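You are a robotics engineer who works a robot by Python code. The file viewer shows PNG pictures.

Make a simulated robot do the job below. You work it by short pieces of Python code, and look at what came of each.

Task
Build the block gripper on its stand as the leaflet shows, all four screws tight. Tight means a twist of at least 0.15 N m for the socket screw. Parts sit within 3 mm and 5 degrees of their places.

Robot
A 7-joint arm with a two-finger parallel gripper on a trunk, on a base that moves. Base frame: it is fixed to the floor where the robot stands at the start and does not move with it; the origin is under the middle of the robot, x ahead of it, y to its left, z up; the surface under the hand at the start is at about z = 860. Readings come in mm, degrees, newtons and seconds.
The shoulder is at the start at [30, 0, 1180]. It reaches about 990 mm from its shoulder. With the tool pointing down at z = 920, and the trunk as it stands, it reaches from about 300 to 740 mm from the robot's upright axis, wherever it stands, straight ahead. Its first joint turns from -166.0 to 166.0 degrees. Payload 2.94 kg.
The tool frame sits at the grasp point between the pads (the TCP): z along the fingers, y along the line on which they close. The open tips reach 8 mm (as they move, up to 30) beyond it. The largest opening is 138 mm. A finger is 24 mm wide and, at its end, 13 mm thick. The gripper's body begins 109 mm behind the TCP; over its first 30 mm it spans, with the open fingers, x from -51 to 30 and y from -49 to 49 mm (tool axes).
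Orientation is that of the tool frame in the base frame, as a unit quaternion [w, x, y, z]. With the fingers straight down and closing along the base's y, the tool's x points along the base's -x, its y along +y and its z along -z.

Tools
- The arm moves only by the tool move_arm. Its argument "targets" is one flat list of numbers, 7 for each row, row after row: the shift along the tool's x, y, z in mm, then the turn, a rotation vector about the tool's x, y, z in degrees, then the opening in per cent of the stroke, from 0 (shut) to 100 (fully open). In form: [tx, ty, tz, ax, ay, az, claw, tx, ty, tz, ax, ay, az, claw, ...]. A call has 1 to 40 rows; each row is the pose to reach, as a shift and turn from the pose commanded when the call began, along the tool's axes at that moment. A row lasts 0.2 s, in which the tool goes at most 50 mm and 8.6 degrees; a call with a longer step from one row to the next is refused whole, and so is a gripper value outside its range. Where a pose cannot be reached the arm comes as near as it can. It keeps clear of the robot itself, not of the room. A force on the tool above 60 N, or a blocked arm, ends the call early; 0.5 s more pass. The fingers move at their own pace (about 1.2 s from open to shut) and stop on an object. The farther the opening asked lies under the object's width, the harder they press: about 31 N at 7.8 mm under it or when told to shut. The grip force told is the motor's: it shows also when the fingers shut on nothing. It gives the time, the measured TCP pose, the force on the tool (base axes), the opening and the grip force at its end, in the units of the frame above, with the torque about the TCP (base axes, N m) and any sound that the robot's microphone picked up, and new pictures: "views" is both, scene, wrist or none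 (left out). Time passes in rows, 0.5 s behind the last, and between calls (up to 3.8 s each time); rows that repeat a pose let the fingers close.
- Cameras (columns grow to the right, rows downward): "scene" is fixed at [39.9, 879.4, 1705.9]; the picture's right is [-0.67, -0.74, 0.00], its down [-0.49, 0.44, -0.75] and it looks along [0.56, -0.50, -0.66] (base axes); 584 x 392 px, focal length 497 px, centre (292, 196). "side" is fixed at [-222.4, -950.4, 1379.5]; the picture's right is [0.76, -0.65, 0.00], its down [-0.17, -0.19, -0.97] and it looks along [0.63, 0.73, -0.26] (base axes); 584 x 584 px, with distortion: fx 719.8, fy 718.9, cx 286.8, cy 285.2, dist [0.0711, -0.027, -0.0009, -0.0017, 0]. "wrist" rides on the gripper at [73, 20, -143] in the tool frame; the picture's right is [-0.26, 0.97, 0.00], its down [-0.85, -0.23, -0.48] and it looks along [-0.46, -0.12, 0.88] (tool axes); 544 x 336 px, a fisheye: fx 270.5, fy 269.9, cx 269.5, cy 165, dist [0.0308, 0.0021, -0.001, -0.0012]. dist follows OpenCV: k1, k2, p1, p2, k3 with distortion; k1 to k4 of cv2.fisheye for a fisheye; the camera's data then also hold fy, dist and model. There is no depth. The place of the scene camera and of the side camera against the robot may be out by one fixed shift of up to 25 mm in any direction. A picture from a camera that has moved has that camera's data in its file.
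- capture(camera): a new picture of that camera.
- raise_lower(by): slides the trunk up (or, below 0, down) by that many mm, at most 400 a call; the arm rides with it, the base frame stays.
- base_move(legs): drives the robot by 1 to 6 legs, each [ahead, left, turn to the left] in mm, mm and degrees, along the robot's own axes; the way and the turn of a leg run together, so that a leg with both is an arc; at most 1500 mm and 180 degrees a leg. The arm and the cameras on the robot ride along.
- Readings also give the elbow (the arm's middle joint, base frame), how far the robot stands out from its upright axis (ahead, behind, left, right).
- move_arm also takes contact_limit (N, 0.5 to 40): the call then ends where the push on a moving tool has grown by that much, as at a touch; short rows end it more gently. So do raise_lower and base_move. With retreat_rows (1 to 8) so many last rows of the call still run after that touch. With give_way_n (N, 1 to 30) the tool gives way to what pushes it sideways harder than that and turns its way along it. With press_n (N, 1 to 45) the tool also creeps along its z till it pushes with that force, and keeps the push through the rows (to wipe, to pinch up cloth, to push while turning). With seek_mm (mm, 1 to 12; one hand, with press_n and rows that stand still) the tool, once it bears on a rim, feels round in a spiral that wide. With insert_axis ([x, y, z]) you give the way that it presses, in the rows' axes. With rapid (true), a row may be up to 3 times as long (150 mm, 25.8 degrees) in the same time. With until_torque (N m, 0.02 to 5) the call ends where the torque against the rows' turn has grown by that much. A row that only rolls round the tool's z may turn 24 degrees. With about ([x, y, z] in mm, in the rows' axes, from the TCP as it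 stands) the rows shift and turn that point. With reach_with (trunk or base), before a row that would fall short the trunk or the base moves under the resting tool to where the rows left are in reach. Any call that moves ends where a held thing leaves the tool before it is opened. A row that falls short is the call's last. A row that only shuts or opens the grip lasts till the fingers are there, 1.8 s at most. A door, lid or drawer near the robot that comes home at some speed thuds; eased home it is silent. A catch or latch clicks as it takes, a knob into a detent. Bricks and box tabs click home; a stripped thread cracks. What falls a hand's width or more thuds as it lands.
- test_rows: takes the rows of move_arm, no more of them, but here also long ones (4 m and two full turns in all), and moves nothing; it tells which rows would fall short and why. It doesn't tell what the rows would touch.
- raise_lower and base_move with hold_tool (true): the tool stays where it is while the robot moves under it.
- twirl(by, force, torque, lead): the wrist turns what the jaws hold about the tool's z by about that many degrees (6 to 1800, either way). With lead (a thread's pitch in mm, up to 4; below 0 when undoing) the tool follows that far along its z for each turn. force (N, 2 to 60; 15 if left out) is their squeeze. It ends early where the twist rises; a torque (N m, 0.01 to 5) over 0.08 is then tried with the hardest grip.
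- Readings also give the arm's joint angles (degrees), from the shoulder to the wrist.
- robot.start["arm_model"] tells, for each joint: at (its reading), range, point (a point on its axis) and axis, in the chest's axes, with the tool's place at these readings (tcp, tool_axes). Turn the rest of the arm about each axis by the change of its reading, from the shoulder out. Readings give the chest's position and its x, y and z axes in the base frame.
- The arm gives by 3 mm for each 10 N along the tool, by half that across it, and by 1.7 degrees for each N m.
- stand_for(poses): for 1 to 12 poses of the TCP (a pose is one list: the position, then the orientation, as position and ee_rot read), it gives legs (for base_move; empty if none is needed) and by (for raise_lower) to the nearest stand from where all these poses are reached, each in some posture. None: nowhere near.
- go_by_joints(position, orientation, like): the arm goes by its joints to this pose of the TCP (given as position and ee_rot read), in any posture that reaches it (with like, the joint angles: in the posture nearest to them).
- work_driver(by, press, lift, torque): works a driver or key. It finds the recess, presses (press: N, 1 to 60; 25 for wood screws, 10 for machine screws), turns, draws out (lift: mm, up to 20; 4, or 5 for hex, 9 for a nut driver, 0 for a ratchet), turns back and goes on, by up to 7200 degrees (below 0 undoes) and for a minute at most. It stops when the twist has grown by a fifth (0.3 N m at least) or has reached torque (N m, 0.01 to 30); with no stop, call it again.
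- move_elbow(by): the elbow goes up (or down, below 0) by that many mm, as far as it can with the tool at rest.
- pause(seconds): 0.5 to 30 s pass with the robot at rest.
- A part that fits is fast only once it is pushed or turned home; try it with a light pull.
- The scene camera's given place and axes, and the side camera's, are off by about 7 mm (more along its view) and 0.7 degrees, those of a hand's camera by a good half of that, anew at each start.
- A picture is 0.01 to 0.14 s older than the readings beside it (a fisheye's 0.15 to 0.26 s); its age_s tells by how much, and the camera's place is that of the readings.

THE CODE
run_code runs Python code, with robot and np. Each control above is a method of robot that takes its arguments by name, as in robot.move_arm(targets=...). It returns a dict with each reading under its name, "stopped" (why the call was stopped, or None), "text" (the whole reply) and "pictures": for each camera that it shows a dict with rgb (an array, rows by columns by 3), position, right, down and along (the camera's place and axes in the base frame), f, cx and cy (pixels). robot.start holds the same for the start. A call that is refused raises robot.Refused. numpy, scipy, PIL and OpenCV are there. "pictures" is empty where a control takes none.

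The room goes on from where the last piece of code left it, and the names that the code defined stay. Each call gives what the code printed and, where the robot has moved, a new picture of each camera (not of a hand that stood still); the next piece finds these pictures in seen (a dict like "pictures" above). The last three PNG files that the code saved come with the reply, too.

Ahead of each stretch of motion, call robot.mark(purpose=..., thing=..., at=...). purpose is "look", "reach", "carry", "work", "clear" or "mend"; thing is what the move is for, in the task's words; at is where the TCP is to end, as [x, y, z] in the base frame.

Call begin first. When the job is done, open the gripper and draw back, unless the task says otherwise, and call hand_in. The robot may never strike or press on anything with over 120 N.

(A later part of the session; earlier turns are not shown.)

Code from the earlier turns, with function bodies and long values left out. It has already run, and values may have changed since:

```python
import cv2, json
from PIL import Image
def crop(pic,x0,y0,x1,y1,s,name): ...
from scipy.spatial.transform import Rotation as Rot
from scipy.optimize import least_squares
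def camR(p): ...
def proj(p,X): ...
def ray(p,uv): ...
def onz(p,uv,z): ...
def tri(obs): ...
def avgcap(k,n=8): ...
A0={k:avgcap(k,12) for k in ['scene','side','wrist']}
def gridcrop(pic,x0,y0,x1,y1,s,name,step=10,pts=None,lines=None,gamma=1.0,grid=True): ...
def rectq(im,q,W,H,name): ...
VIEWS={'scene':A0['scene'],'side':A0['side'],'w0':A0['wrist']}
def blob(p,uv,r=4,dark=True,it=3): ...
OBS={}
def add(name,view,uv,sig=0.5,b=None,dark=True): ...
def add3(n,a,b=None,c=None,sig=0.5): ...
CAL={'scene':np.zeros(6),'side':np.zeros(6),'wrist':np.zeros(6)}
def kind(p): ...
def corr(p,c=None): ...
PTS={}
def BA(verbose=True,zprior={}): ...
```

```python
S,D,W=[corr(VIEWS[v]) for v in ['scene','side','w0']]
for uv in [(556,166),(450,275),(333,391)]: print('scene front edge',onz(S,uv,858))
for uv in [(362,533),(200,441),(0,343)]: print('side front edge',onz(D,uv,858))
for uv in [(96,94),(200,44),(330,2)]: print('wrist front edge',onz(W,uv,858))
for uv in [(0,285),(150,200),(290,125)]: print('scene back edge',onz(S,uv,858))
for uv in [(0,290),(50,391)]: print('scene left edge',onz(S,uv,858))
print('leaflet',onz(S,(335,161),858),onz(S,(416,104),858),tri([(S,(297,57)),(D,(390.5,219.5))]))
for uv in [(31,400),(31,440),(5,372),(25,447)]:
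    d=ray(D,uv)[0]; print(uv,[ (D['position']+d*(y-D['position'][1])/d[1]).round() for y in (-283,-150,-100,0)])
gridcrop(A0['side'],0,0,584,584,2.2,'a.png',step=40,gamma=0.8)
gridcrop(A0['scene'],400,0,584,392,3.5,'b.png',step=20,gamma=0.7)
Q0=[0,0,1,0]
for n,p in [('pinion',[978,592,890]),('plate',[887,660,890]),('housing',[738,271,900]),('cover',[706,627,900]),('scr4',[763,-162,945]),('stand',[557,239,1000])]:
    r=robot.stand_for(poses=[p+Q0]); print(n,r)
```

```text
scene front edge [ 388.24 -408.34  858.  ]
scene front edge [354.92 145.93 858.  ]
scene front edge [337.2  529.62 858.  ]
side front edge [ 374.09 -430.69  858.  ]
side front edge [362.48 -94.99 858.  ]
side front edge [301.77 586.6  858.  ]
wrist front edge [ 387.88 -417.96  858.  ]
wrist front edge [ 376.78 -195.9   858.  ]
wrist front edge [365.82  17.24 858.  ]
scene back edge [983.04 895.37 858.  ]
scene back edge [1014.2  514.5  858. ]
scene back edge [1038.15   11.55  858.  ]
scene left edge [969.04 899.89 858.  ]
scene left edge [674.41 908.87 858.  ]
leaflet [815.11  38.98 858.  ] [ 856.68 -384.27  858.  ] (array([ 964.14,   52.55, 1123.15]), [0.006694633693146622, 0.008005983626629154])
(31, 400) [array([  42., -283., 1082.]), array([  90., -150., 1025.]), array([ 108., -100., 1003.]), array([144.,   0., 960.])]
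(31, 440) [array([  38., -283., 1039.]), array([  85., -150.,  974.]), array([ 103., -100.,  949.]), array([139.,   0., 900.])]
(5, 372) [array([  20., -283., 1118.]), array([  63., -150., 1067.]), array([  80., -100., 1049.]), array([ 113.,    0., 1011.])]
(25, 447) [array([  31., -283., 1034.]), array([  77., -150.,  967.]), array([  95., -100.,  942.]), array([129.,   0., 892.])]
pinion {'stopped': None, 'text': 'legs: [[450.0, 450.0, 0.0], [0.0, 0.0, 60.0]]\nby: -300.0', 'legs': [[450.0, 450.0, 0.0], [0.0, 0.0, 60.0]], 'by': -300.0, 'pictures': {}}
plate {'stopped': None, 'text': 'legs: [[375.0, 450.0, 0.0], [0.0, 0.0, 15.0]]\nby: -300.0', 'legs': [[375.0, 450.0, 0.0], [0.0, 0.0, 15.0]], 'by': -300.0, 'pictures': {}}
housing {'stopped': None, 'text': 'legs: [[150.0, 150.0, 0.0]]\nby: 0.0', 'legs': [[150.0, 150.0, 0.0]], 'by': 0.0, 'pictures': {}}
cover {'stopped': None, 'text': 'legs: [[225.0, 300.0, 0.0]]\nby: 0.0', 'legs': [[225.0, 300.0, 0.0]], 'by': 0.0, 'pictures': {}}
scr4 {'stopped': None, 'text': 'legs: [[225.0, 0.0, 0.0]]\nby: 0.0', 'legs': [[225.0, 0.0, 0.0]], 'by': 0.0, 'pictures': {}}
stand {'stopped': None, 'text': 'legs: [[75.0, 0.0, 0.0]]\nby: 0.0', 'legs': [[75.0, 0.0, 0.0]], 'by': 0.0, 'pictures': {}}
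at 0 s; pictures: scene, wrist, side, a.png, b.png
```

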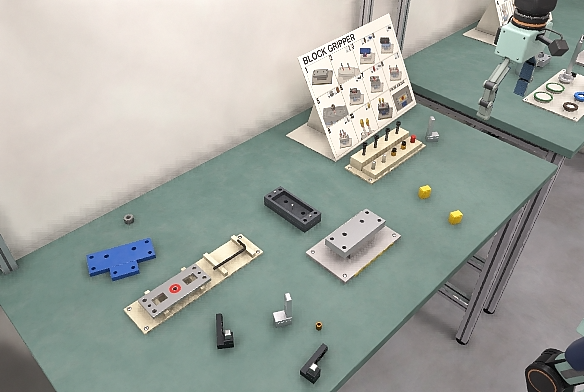

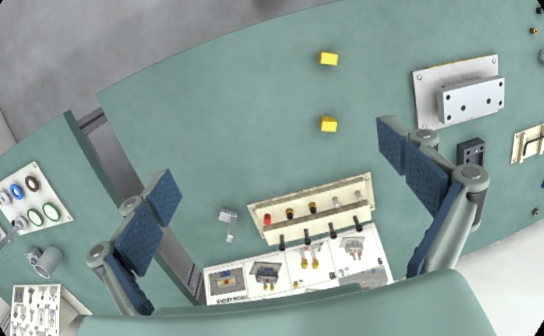

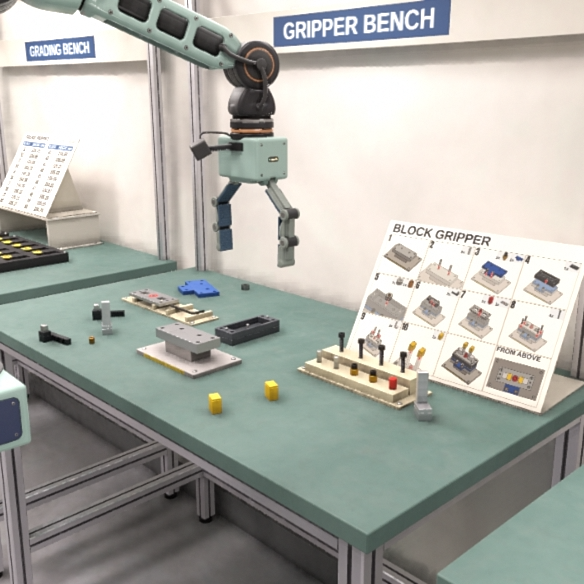

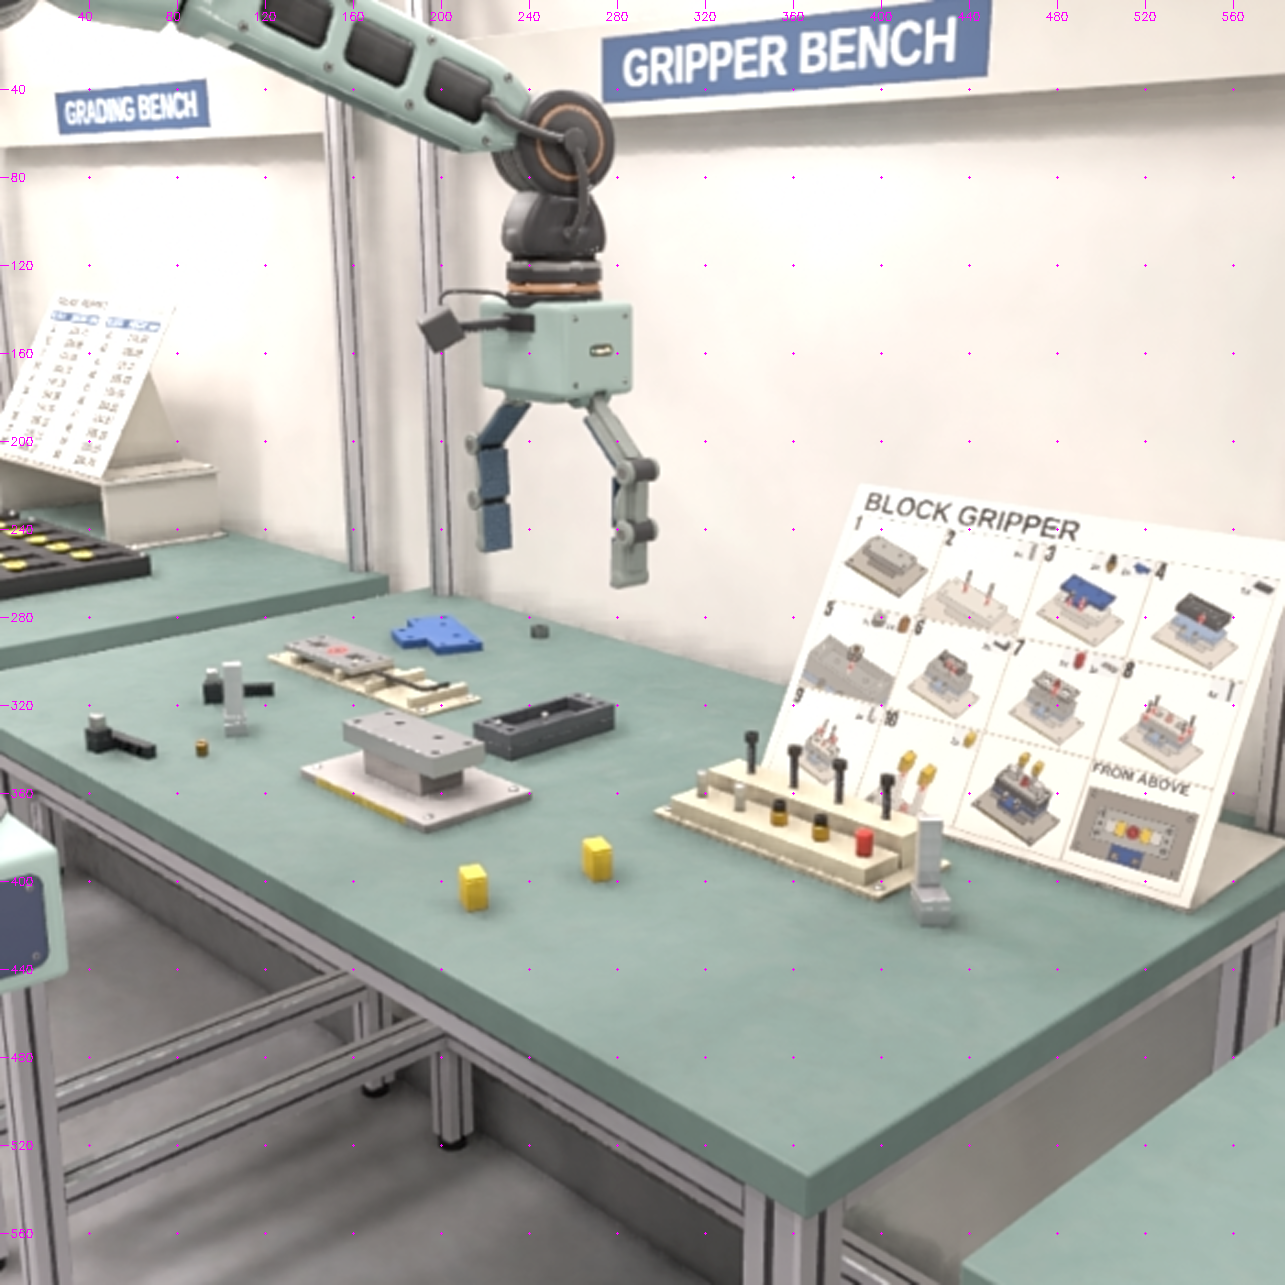

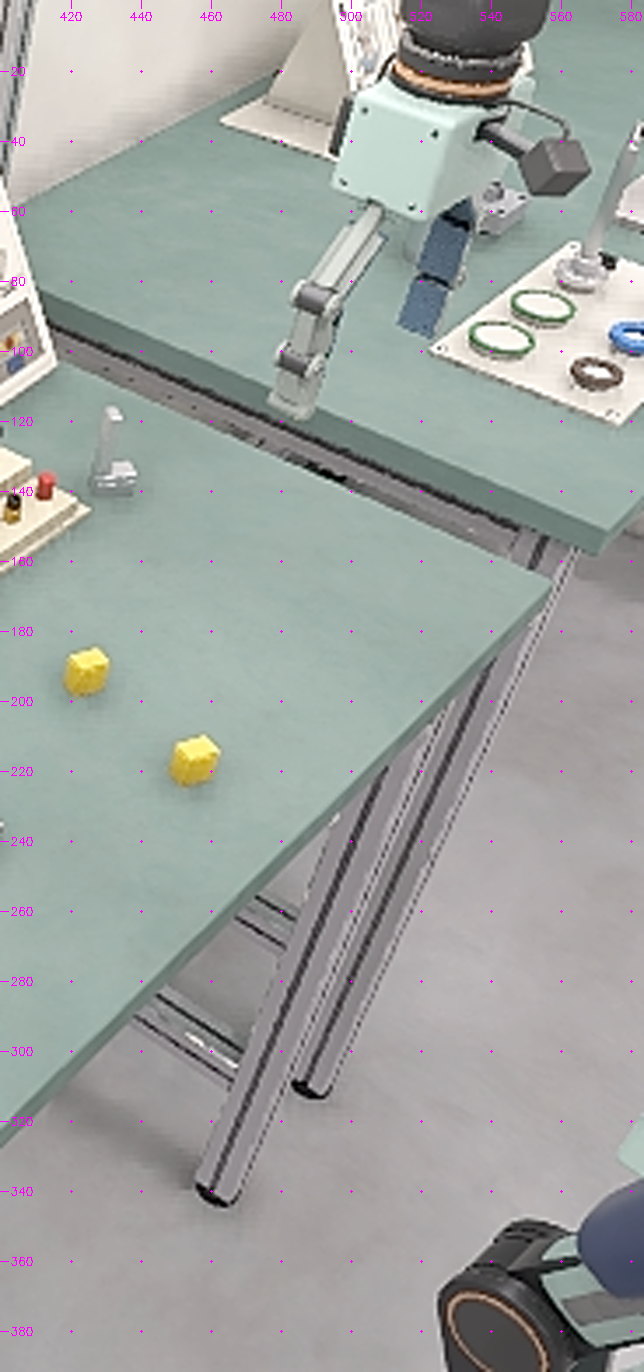

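```python
def Rd(yaw=0,tilt=0,roll=0):
    R0=np.array([[-1,0,0],[0,1,0],[0,0,-1.]]).T
    return Rot.from_euler('z',yaw,degrees=True).as_matrix()@Rot.from_euler('y',-tilt,degrees=True).as_matrix()@Rot.from_euler('x',roll,degrees=True).as_matrix()@R0
def q2R(q): return Rot.from_quat([q[1],q[2],q[3],q[0]]).as_matrix()
def R2q(R):
    q=Rot.from_matrix(R).as_quat(); return [float(q[3]),float(q[0]),float(q[1]),float(q[2])]
def ytr(R):
    e=Rot.from_matrix(R@np.diag([-1,1,-1.])).as_euler('ZYX',degrees=True); return np.array([e[0],-e[1],e[2]])
am=robot.start['arm_model']
CMD={'P':np.array(am['tcp'])+[0,0,1180],'R':Rd(),'g':100.}
LOG=[]; LAST={}
def report(r,full=False):
    LAST['r']=r; P=np.array(r['position']); R=q2R(r['ee_rot'])
    LOG.append(dict(P=P,R=R,Pc=CMD['P'].copy(),Rc=CMD['R'].copy(),r={k:v for k,v in r.items() if k!='pictures'}))
    if full: print(r['text']); return
    extra={k:v for k,v in r.items() if k not in ('stopped','text','clock','position','ee_rot','force','torque','finger_gap','grip_force','joint angles','elbow','trunk travel left (down, up)','robot x, y, heading','stands out','chest position','chest axes','pictures')}
    print('t',r.get('clock'),'stop',r['stopped'],'P',P,'ytr',ytr(R),'P-cmd',P-CMD['P'],'F',r['force'],'T',r['torque'],'gap',r['finger_gap'],'gf',r['grip_force'],'\n   q',r['joint angles'],'trunk',r['trunk travel left (down, up)'],extra)
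def rel(P,R,g):
    d=CMD['R'].T@(np.array(P,float)-CMD['P']); a=np.degrees(Rot.from_matrix(CMD['R'].T@R).as_rotvec())
    return [float(x) for x in (*d,*a,g)]
def plan(wps,v=45.,w=7.5,blend=30.,ease=True):
    """wps: list of (P,R,g); corner-rounded path, rows of <=v mm and <=w deg"""
    Ps=[CMD['P']];Rs=[CMD['R']];gs=[CMD['g']]
    for P,R,g in wps:
        Ps.append(np.array(P,float)); Rs.append(Rs[-1] if R is None else R); gs.append(gs[-1] if g is None else g)
    n=len(wps); L=[np.linalg.norm(Ps[i+1]-Ps[i]) for i in range(n)]
    rv=[Rot.from_matrix(Rs[i].T@Rs[i+1]).as_rotvec() for i in range(n)]
    T=[max(L[i]/v,np.degrees(np.linalg.norm(rv[i]))/w,1e-3) for i in range(n)]; C=np.concatenate([[0],np.cumsum(T)])
    def pos(s):
        i=min(np.searchsorted(C,s,side='right')-1,n-1); u=(s-C[i])/T[i]
        P=Ps[i]+u*(Ps[i+1]-Ps[i])
        for k in range(1,n):
            b=min(blend/v,T[k-1]*.5,T[k]*.5)
            if b>0 and abs(s-C[k])<b:
                a0=Ps[k]-(Ps[k]-Ps[k-1])*b/T[k-1]; a2=Ps[k]+(Ps[k+1]-Ps[k])*b/T[k]; t=(s-C[k]+b)/(2*b)
                P=(1-t)**2*a0+2*t*(1-t)*Ps[k]+t*t*a2
        return P,Rs[i]@Rot.from_rotvec(rv[i]*u).as_matrix(),gs[i]+u*(gs[i+1]-gs[i])
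    tot=C[-1]
    if ease and tot>1.0:
        N=int(np.ceil(tot+1.4)); sp=np.ones(N); sp[0]=.5; sp[-1]=.35
        if N>3: sp[-2]=.75
        ss=np.cumsum(sp)/sp.sum()*tot
    else:
        N=max(1,int(np.ceil(tot-1e-9))); ss=np.arange(1,N+1)/N*tot
    return [pos(s) for s in ss]
def run(rows,hold=0,quiet=False,**kw):
    rows=list(rows)+[rows[-1]]*hold
    while rows:
        part,rows=rows[:40],rows[40:]
        r=robot.move_arm(targets=sum([rel(*x) for x in part],[]),**kw)
        if r['stopped'] is None and not any(k in kw for k in('press_n','give_way_n')):
            CMD['P'],CMD['R'],CMD['g']=part[-1]
        else:
            CMD['g']=part[-1][2]; CMD['P']=np.array(r['position']); CMD['R']=part[-1][1] if len(rows)==0 and np.allclose(part[-1][1],CMD['R'],atol=1e-4) else q2R(r['ee_rot'])
            report(r); print('   TEXT:',[l for l in r['text'].split('\n') if l.split(':')[0] not in r]); return r
    if not quiet: report(r)
    return r
def go(*wps,v=45.,w=7.5,blend=30.,hold=0,**kw): return run(plan(wps,v,w,blend),hold,**kw)
def test(*wps,**kw):
    rows=plan(wps,**kw)[:40]; return robot.test_rows(targets=sum([rel(*x) for x in rows],[]))['text']
def sync(r):
    CMD['P']=np.array(r['position']); CMD['R']=q2R(r['ee_rot'])
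robot.mark(purpose='reach',thing='the pins in the parts rack',at=[630,95,1151])
r=robot.base_move(legs=[[170,200,0]]); report(r,True); sync(r)
w=robot.capture(camera='wrist')['pictures']['wrist']; print({k:v for k,v in w.items() if k!='rgb'})
```

```text
clock: 2.5
position: [628.8, 92.5, 1150.2]
ee_rot: [0.0, 0.002, 1.0, 0.0]
force: [-0.4, -0.2, 0.0]
torque: [0.01, -0.02, 0.0]
finger_gap: 138.2
grip_force: 0.0
joint angles: [-5.5, 12.5, -22.2, 100.8, 5.0, 67.7, -18.2]
elbow: [307.4, 195.8, 1522.1]
trunk travel left (down, up): [-400.0, 54.0]
robot x, y, heading: [168.0, 202.7, -0.0]
stands out: [511.0, 283.0, 283.0, 283.0]
chest position: [169.4, 198.6, 1179.8]
chest axes: [[1.0, -0.0054, 0.0001], [0.0054, 1.0, 0.0002], [-0.0001, -0.0002, 1.0]]
{'position': array([ 557.2,  113.5, 1294. ]), 'right': array([0.27, 0.96, 0.  ]), 'down': array([ 0.85, -0.23,  0.48]), 'along': array([ 0.46, -0.13, -0.88]), 'f': 270.5, 'cx': 269.5, 'cy': 165.0, 'fy': 269.9, 'dist': array([ 0.03,  0.  , -0.  , -0.  ]), 'model': 'fisheye', 'age_s': 0.218}
at 2 s; pictures: scene, wrist, side
```

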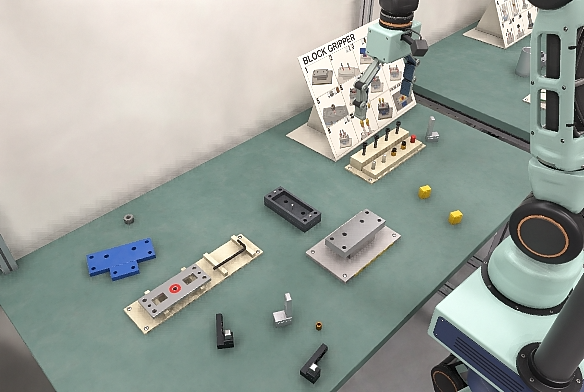

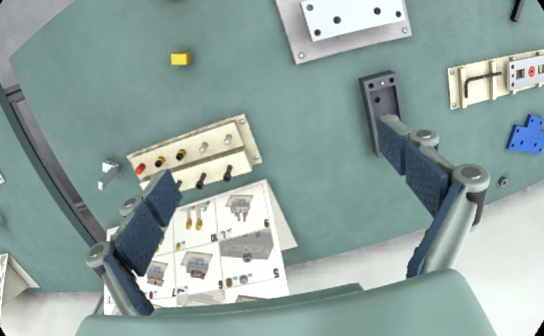

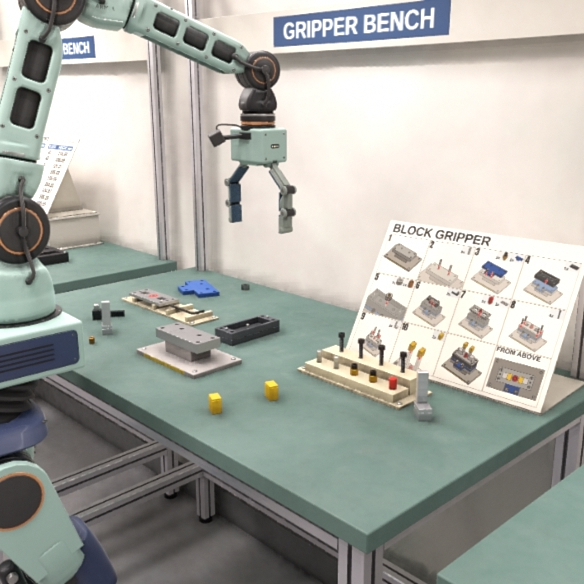

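```python
def newview(name,n=4):
    VIEWS[name]=avgcap('wrist',n); VIEWS[name]['cmd']=(CMD['P'].copy(),CMD['R'].copy(),CMD['g']); return VIEWS[name]
def auto(view,names,r=3,sig=0.25,dark=True,shift=(0,0)):
    p=corr(VIEWS[view]); out=[]
    for n in names:
        uv=proj(p,PTS[n])[0]
        if not(r+2<uv[0]<544-r-2 and r+2<uv[1]<336-r-2): continue
        b=np.array(blob(VIEWS[view],uv+shift,r,dark,5)); OBS[n][view]=(b,sig); out.append(b); print(n,(b-uv).round(1),end='; ')
    print(); return out
newview('w1')
pts=proj(corr(VIEWS['w1']),np.array(list(PTS.values())))
gridcrop(VIEWS['w1'],280,0,544,200,6,'a.png',step=10,pts=pts)
gridcrop(VIEWS['w1'],90,40,310,330,5,'b.png',step=10,pts=pts)
S,D=[corr(seen[v]) for v in ['scene','side']]
gridcrop(seen['scene'],400,200,584,392,6,'c.png',step=10)
print('trunk front-left corner?',tri([(S,(438,307)),(D,(60,312))]))
LF=[tri([(corr(VIEWS['scene']),a),(corr(VIEWS['side']),b)]) for a,b in [((297,57),(390.5,219.5)),((416,104),(540.5,412))]]; print(LF)
```

```text
trunk front-left corner? (array([306.37, 314.11, 976.25]), [12.465020364643403, 12.067017734310452])
[(array([ 964.14,   52.55, 1123.15]), [0.006694633693146622, 0.008005983626629154]), (array([ 857.38, -385.15,  857.76]), [0.11239837149758436, 0.21784291204098946])]
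at 2 s; pictures: a.png, b.png, c.png
```

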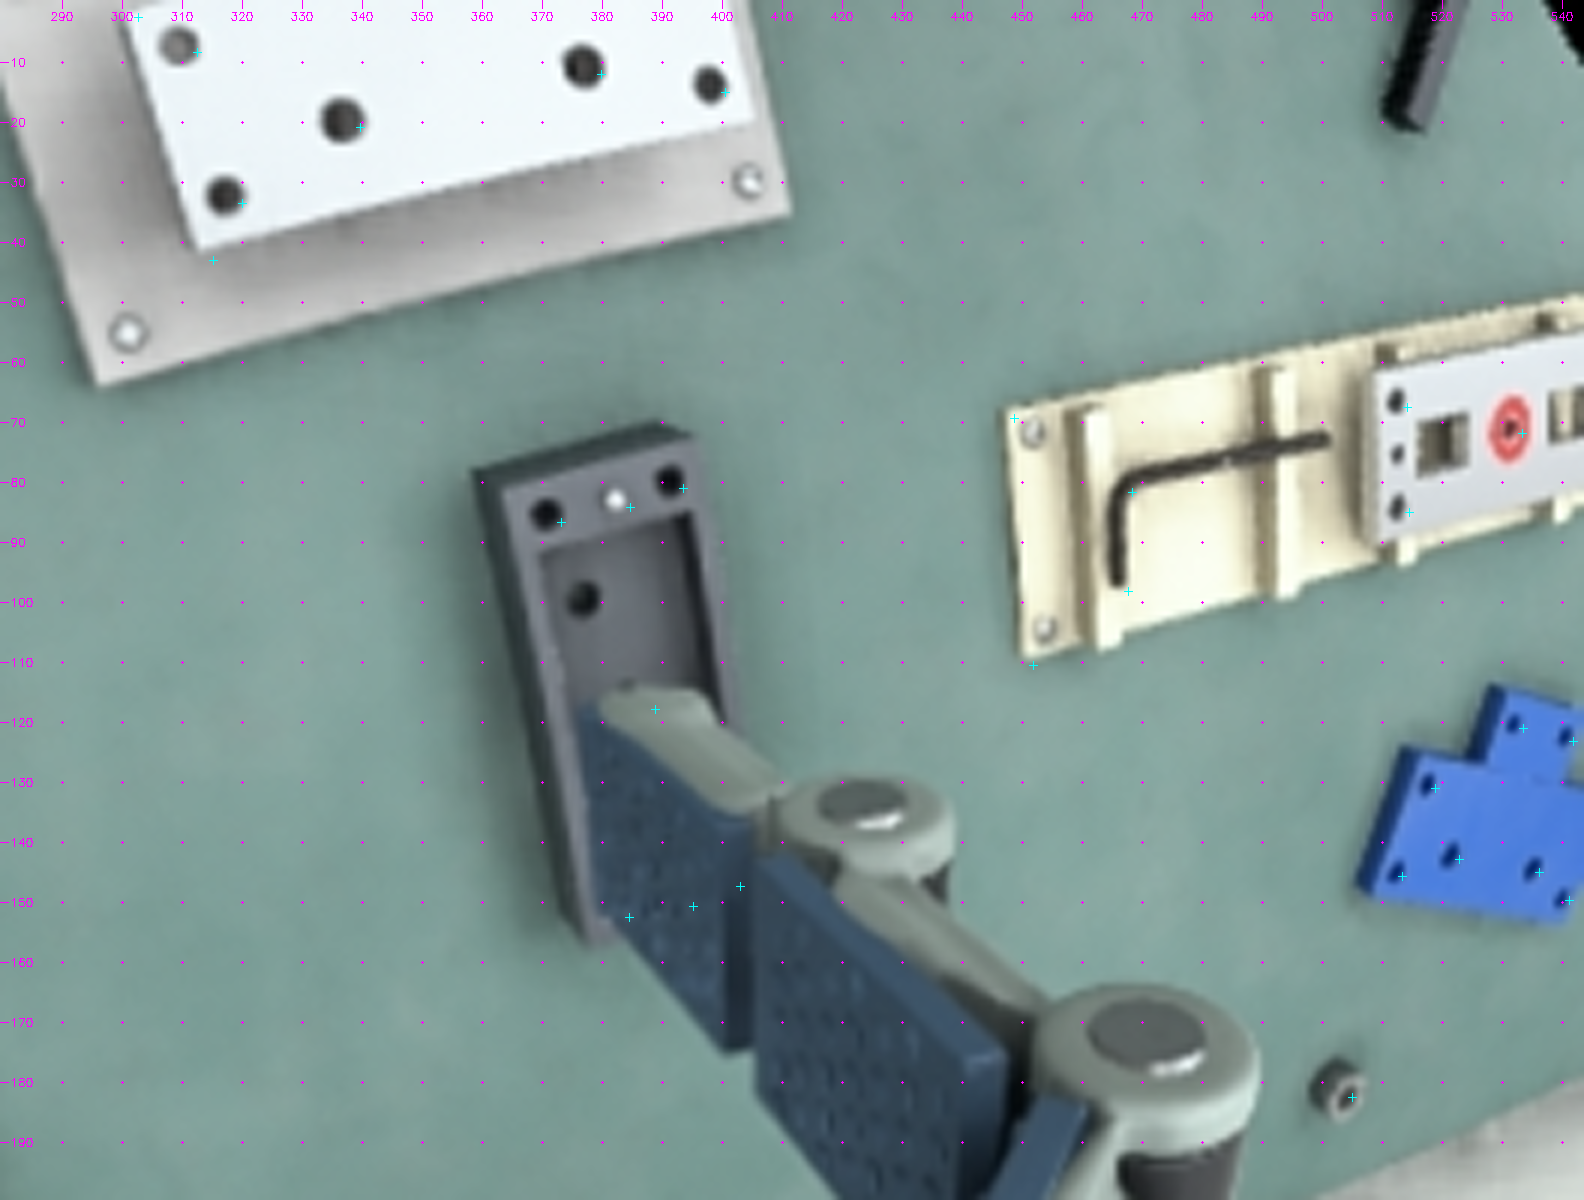

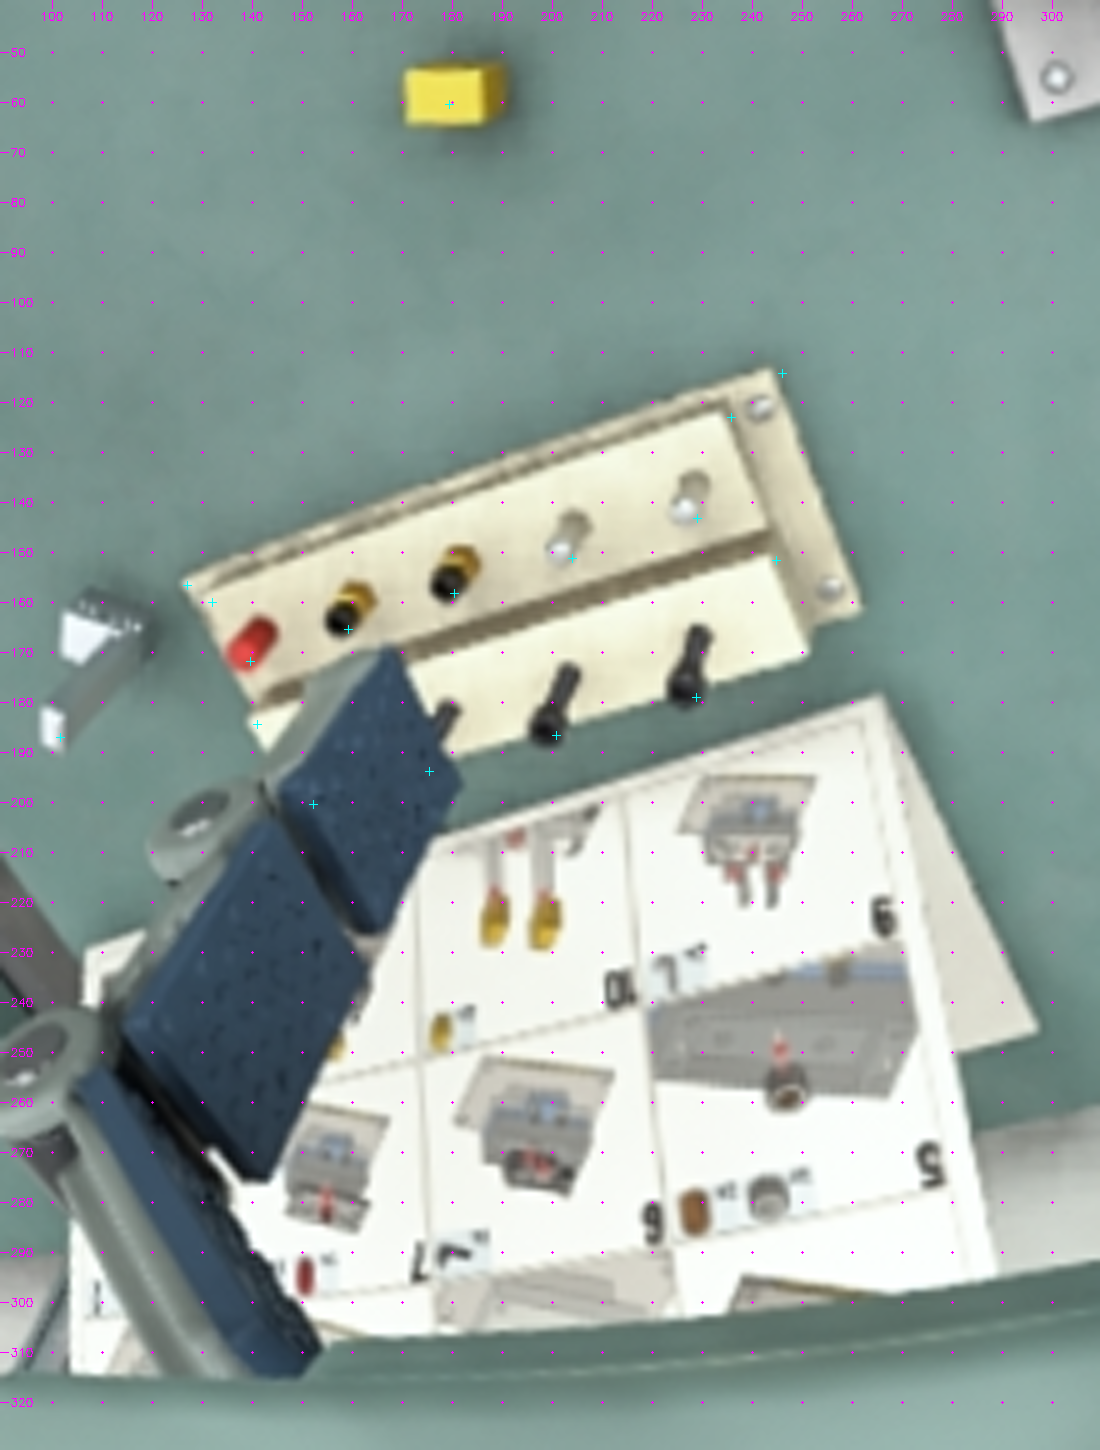

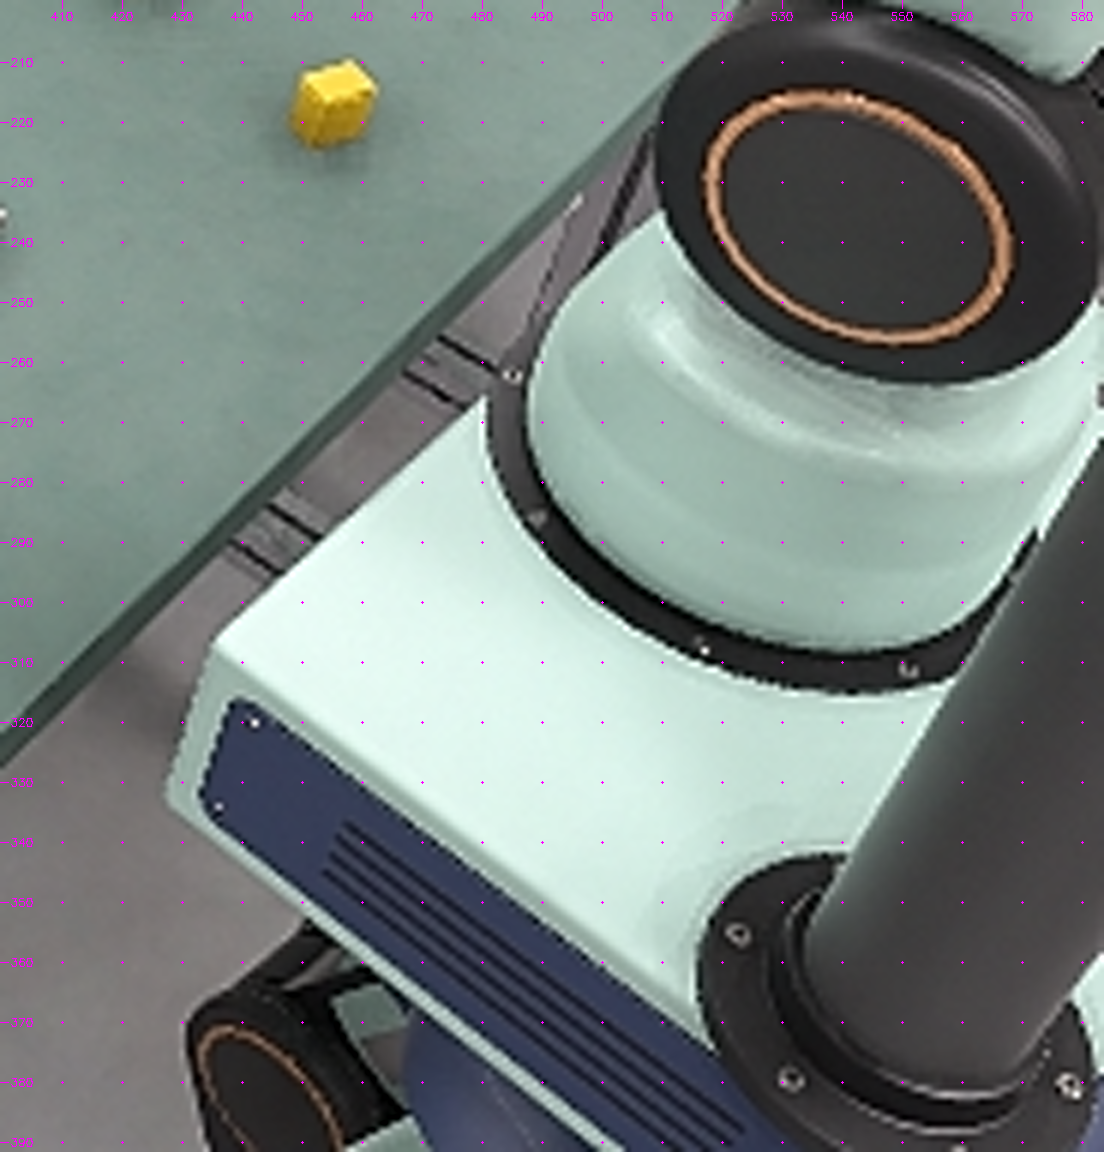

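```python
import inspect
def BA(verbose=True,zprior={},dprior=(.8,.2)):
    names=[n for n in OBS if len(OBS[n])>=2]
    X0=np.array([PTS[n] if n in PTS else tri([(corr(VIEWS[v]),o[0]) for v,o in OBS[n].items()])[0] for n in names])
    byv={}
    for i,n in enumerate(names):
        for v,(uv,s) in OBS[n].items(): byv.setdefault(v,[]).append((i,uv,s))
    byv={v:(np.array([a[0] for a in l]),np.array([a[1] for a in l]),np.array([a[2] for a in l])) for v,l in byv.items()}
    ks=['scene','side','wrist']; wv=[v for v in byv if kind(VIEWS[v])=='wrist']
    def f(x,ret=False):
        cal={k:x[6*i:6*i+6] for i,k in enumerate(ks)}; dv=x[18:18+6*len(wv)].reshape(-1,6); X=x[18+6*len(wv):].reshape(-1,3); r=[]; out={}
        for v,(idx,uv,s) in byv.items():
            c=cal[kind(VIEWS[v])]
            if v in wv: c=c+dv[wv.index(v)]
            e=proj(corr(VIEWS[v],c),X[idx])-uv; out[v]=e; r.append((e/s[:,None]).ravel())
        r+= [cal['scene']/[15,15,15,.6,.6,.6],cal['side']/[15,15,15,.6,.6,.6],cal['wrist']/[2.5,2.5,3,.35,.35,.35],(dv/np.repeat(dprior,3)).ravel()]
        r.append(np.array([(X[names.index(n)][2]-z)/s for n,(z,s) in zprior.items()]))
        return out if ret else np.concatenate(r)
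    x0=np.concatenate([CAL[k] for k in ks]+[VIEWS[v].get('dv',np.zeros(6)) for v in wv]+[X0.ravel()])
    s=least_squares(f,x0,loss='soft_l1',f_scale=2.0,x_scale='jac')
    for i,k in enumerate(ks): CAL[k]=s.x[6*i:6*i+6].copy()
    for i,v in enumerate(wv): VIEWS[v]['dv']=s.x[18+6*i:24+6*i].copy()
    X=s.x[18+6*len(wv):].reshape(-1,3)
    for n,x in zip(names,X): PTS[n]=x
    out=f(s.x,True)
    cov=np.linalg.inv(s.jac.T@s.jac); sd=np.sqrt(np.diag(cov))
    for i,k in enumerate(ks): print(k,CAL[k],'sd',sd[6*i:6*i+6])
    for v in out:
        e=np.linalg.norm(out[v],axis=1); print(v,len(e),'rms %.2f'%np.sqrt((e**2).mean()),[(names[byv[v][0][i]],round(float(e[i]),1)) for i in np.where(e>1.0)[0]], VIEWS[v].get('dv',''))
    if verbose:
        for n in (names if verbose is True else verbose): print(n,PTS[n].round(1),end=' | ')
        print()
def C(v):
    p=VIEWS[v] if isinstance(v,str) else v
    return corr(p,CAL[kind(p)]+p.get('dv',0))
def auto(view,names,r=3,sig=0.25,dark=True,shift=(0,0)):
    p=C(view); out=[]
    for n in names:
        uv=proj(p,PTS[n])[0]
        if not(r+2<uv[0]+shift[0]<544-r-2 and r+2<uv[1]+shift[1]<336-r-2): continue
        b=np.array(blob(VIEWS[view],uv+shift,r,dark,5)); OBS[n][view]=(b,sig); out.append(b); print(n,(b-uv).round(1),end='; ')
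    print(); return out
auto('w1',['sFR','sPR','sPL','sFL','sNR'],5,0.2,shift=(-2.8,-1.3)); auto('w1',['hNR','hNL'],4,0.3,shift=(-2.3,-1.4))
auto('w1',['cvNR','cvFR'],3,0.3,shift=(-2,-0.8)); auto('w1',['plFR','plPR','plPL','plNR'],2,0.5,shift=(-1.2,-0.5))
for n,uv in dict(hpinN=(382.3,82.8),tFR=(312.5,41.7),ktNR=(447.5,67.8),ktFR=(450,109.4),cvC=(531.3,71.1),pinion=(504,182.4),pin1=(226.6,141.6),pin2=(201.8,149.6),fit1=(178.7,156.6),fit2=(157.6,163.8),knob=(137.8,170.6),scr1=(226.7,177.5),scr2=(198.9,185),rkNL=(243.8,113),rkNR=(126,155.3),pad1=(178.3,58.8),fingR=(100,185.6),keyS=(465.7,97)).items(): add(n,'w1',uv,0.5)
BA(['sFR','sNR','sFL','sNL','sPR','sPL','pin1','pin2','pinion','hshaft','bNL','rkNL'])
S,D=C('scene'),C('side')
TL=tri([(S,(297,57)),(D,(390.5,219.5))])[0]; BR=tri([(S,(416,104)),(D,(540.5,412))])[0]; BL=tri([(S,(335,161)),(C('w1'),(265.8,178)),(C('w0'),(374,222))])
print(TL,BR,BL); BL=BL[0]
eu=(BR-BL)/np.linalg.norm(BR-BL); ev=TL-BL; ev-=eu*(ev@eu); HH=np.linalg.norm(ev); ev/=HH; en=np.cross(eu,ev); print(eu,ev,en,np.linalg.norm(BR-BL),HH)
CAMT=np.array([73,20,-143.])
def lookpose(a,b,d,tilt,yaw):
    R=Rd(yaw,tilt); c=BL+eu*a+ev*b+en*d; return c-R@CAMT,R
for a,b,d,tl,yw in [(290,120,205,38,10),(140,135,205,38,10)]:
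    P,R=lookpose(a,b,d,tl,yw)
    pts=[P+R@np.array([x,y,z]) for x in(-12,12) for y in (-82,82) for z in (8,)]+[P+R@np.array([-51,y,-109]) for y in (-49,49)]
    print(P,[round(float((p-BL)@en),1) for p in pts],[round(float(p[2])) for p in pts]); print(test((P,R,100)))
```

```text
sFR [-3.  -1.3]; sPR [-3.1 -1.2]; sPL [-3.  -1.3]; sFL [-2.6 -1.2]; 
hNR [-2.4 -1.3]; hNL [-2.3 -1.1]; 
cvNR [-1.9 -1. ]; cvFR [-2.1 -0.7]; 
plFR [-1.1 -0.6]; plPR [-1.5 -0.6]; plPL [-1.2 -0.6]; plNR [-1.3 -0.7]; 
scene [ -7.37 -12.85  19.22   0.02   0.09  -0.38] sd [5.27 6.31 6.9  0.31 0.23 0.24]
side [19.88 -2.07 10.37  0.14  0.1   0.3 ] sd [5.71 5.75 6.72 0.22 0.24 0.3 ]
wrist [ 0.02 -0.98 -0.86 -0.04 -0.3  -0.1 ] sd [2.45 2.52 2.96 0.28 0.23 0.24]
scene 59 rms 0.18 [] 
side 59 rms 0.27 [] 
w0 37 rms 0.36 [('pad1', 1.0)] [-0.24 -0.38  0.26 -0.   -0.07  0.  ]
w1 30 rms 0.17 [] [ 0.24  0.27 -0.32 -0.01 -0.02 -0.04]
sFR [574.6 173.3 914.4] | sNR [538.7 171.7 914.2] | sFL [569.  295.  914.4] | sNL [533.1 293.4 914.6] | sPR [563.1 203.7 914.6] | sPL [560.4 263.7 914.4] | pin1 [702.4   0.4 902.2] | pin2 [704.7 -44.4 901.6] | pinion [970.4 582.7 873.9] | hshaft [732.6 264.7 886. ] | bNL [489.9 329.5 868.3] | rkNL [675.1  34.3 863.6] | 
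[ 956.27   49.74 1123.34] [ 849.99 -383.33  862.47] (array([807.89,  35.63, 862.48]), [0.24178324653105998, 0.6043156506896415, 0.47426500675193345])
[ 0.1  -0.99 -0.  ] [0.49 0.05 0.87] [-0.86 -0.09  0.5 ] 421.071453230848 300.4400369518888
[ 865.84 -259.18 1000.62] [26.9, 37.4, 35.9, 46.5, 122.4, 128.7] [1002, 1002, 987, 987, 1118, 1118]
every row is in reach
[ 858.25 -109.19 1013.65] [26.9, 37.4, 35.9, 46.5, 122.4, 128.7] [1015, 1015, 1000, 1000, 1131, 1131]
every row is in reach
at 2 s; pictures: scene, wrist, side
```

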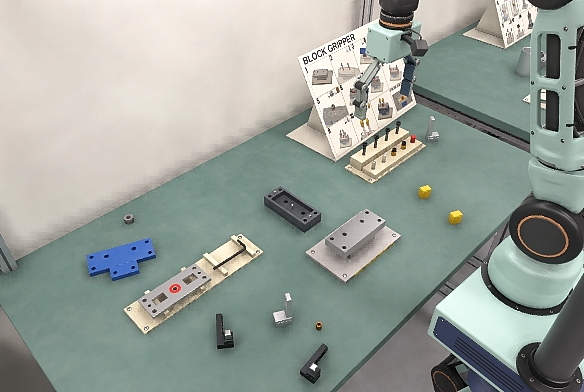

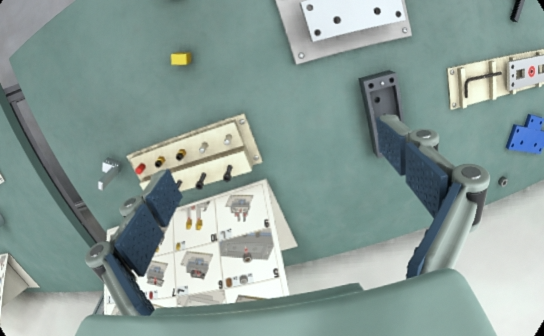

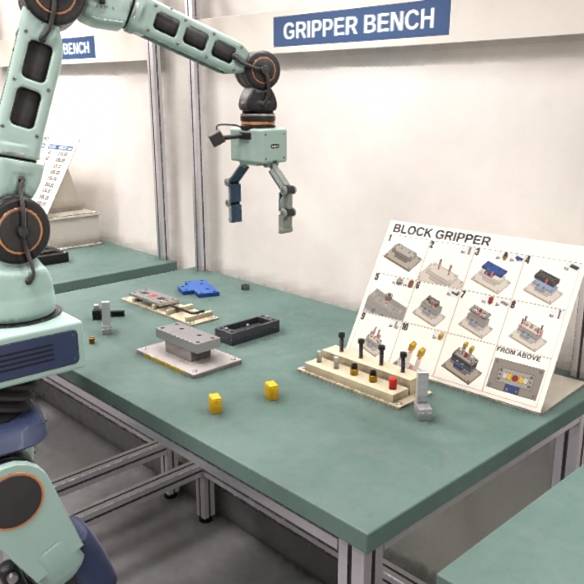

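```python
P,R=lookpose(290,112,198,36,6); print(P)
robot.mark(purpose='look',thing='the leaflet',at=list(P))
go((P-R[:,2]*40,R,100),(P,R,100))
newview('wL1',8)
def leaf(view,a0,a1,b0,b1,s,name):
    p=C(view); aa,bb=np.meshgrid(np.arange(a0,a1,1/s),np.arange(b1,b0,-1/s))
    uv=proj(p,BL+aa.reshape(-1,1)*eu+bb.reshape(-1,1)*ev).astype(np.float32)
    o=cv2.remap(p['rgb'],uv[:,0].reshape(aa.shape),uv[:,1].reshape(aa.shape),cv2.INTER_LANCZOS4)
    if name: Image.fromarray(o).save(name)
    return o
leaf('wL1',200,425,-5,200,6,'a.png'); leaf('wL1',305,420,0,90,12,'b.png'); leaf('wL1',205,320,0,100,12,'c.png')
```

```text
[ 865.53 -269.48  985.16]
t 5.5 stop None P [ 864.6 -268.7  986.5] ytr [ 6.08 35.81 -0.16] P-cmd [-0.93  0.78  1.34] F [-0.5, -0.3, -0.5] T [-0.02, 0.01, 0.0] gap 138.2 gf 0.1 
   q [41.7, 72.6, -6.5, 31.0, 39.5, 57.0, -64.9] trunk [-400.0, 54.0] {"joints allow a turn about the tool's z of": [240.0, -110.0]}
at 5 s; pictures: scene, wrist, side, a.png, b.png, c.png
```

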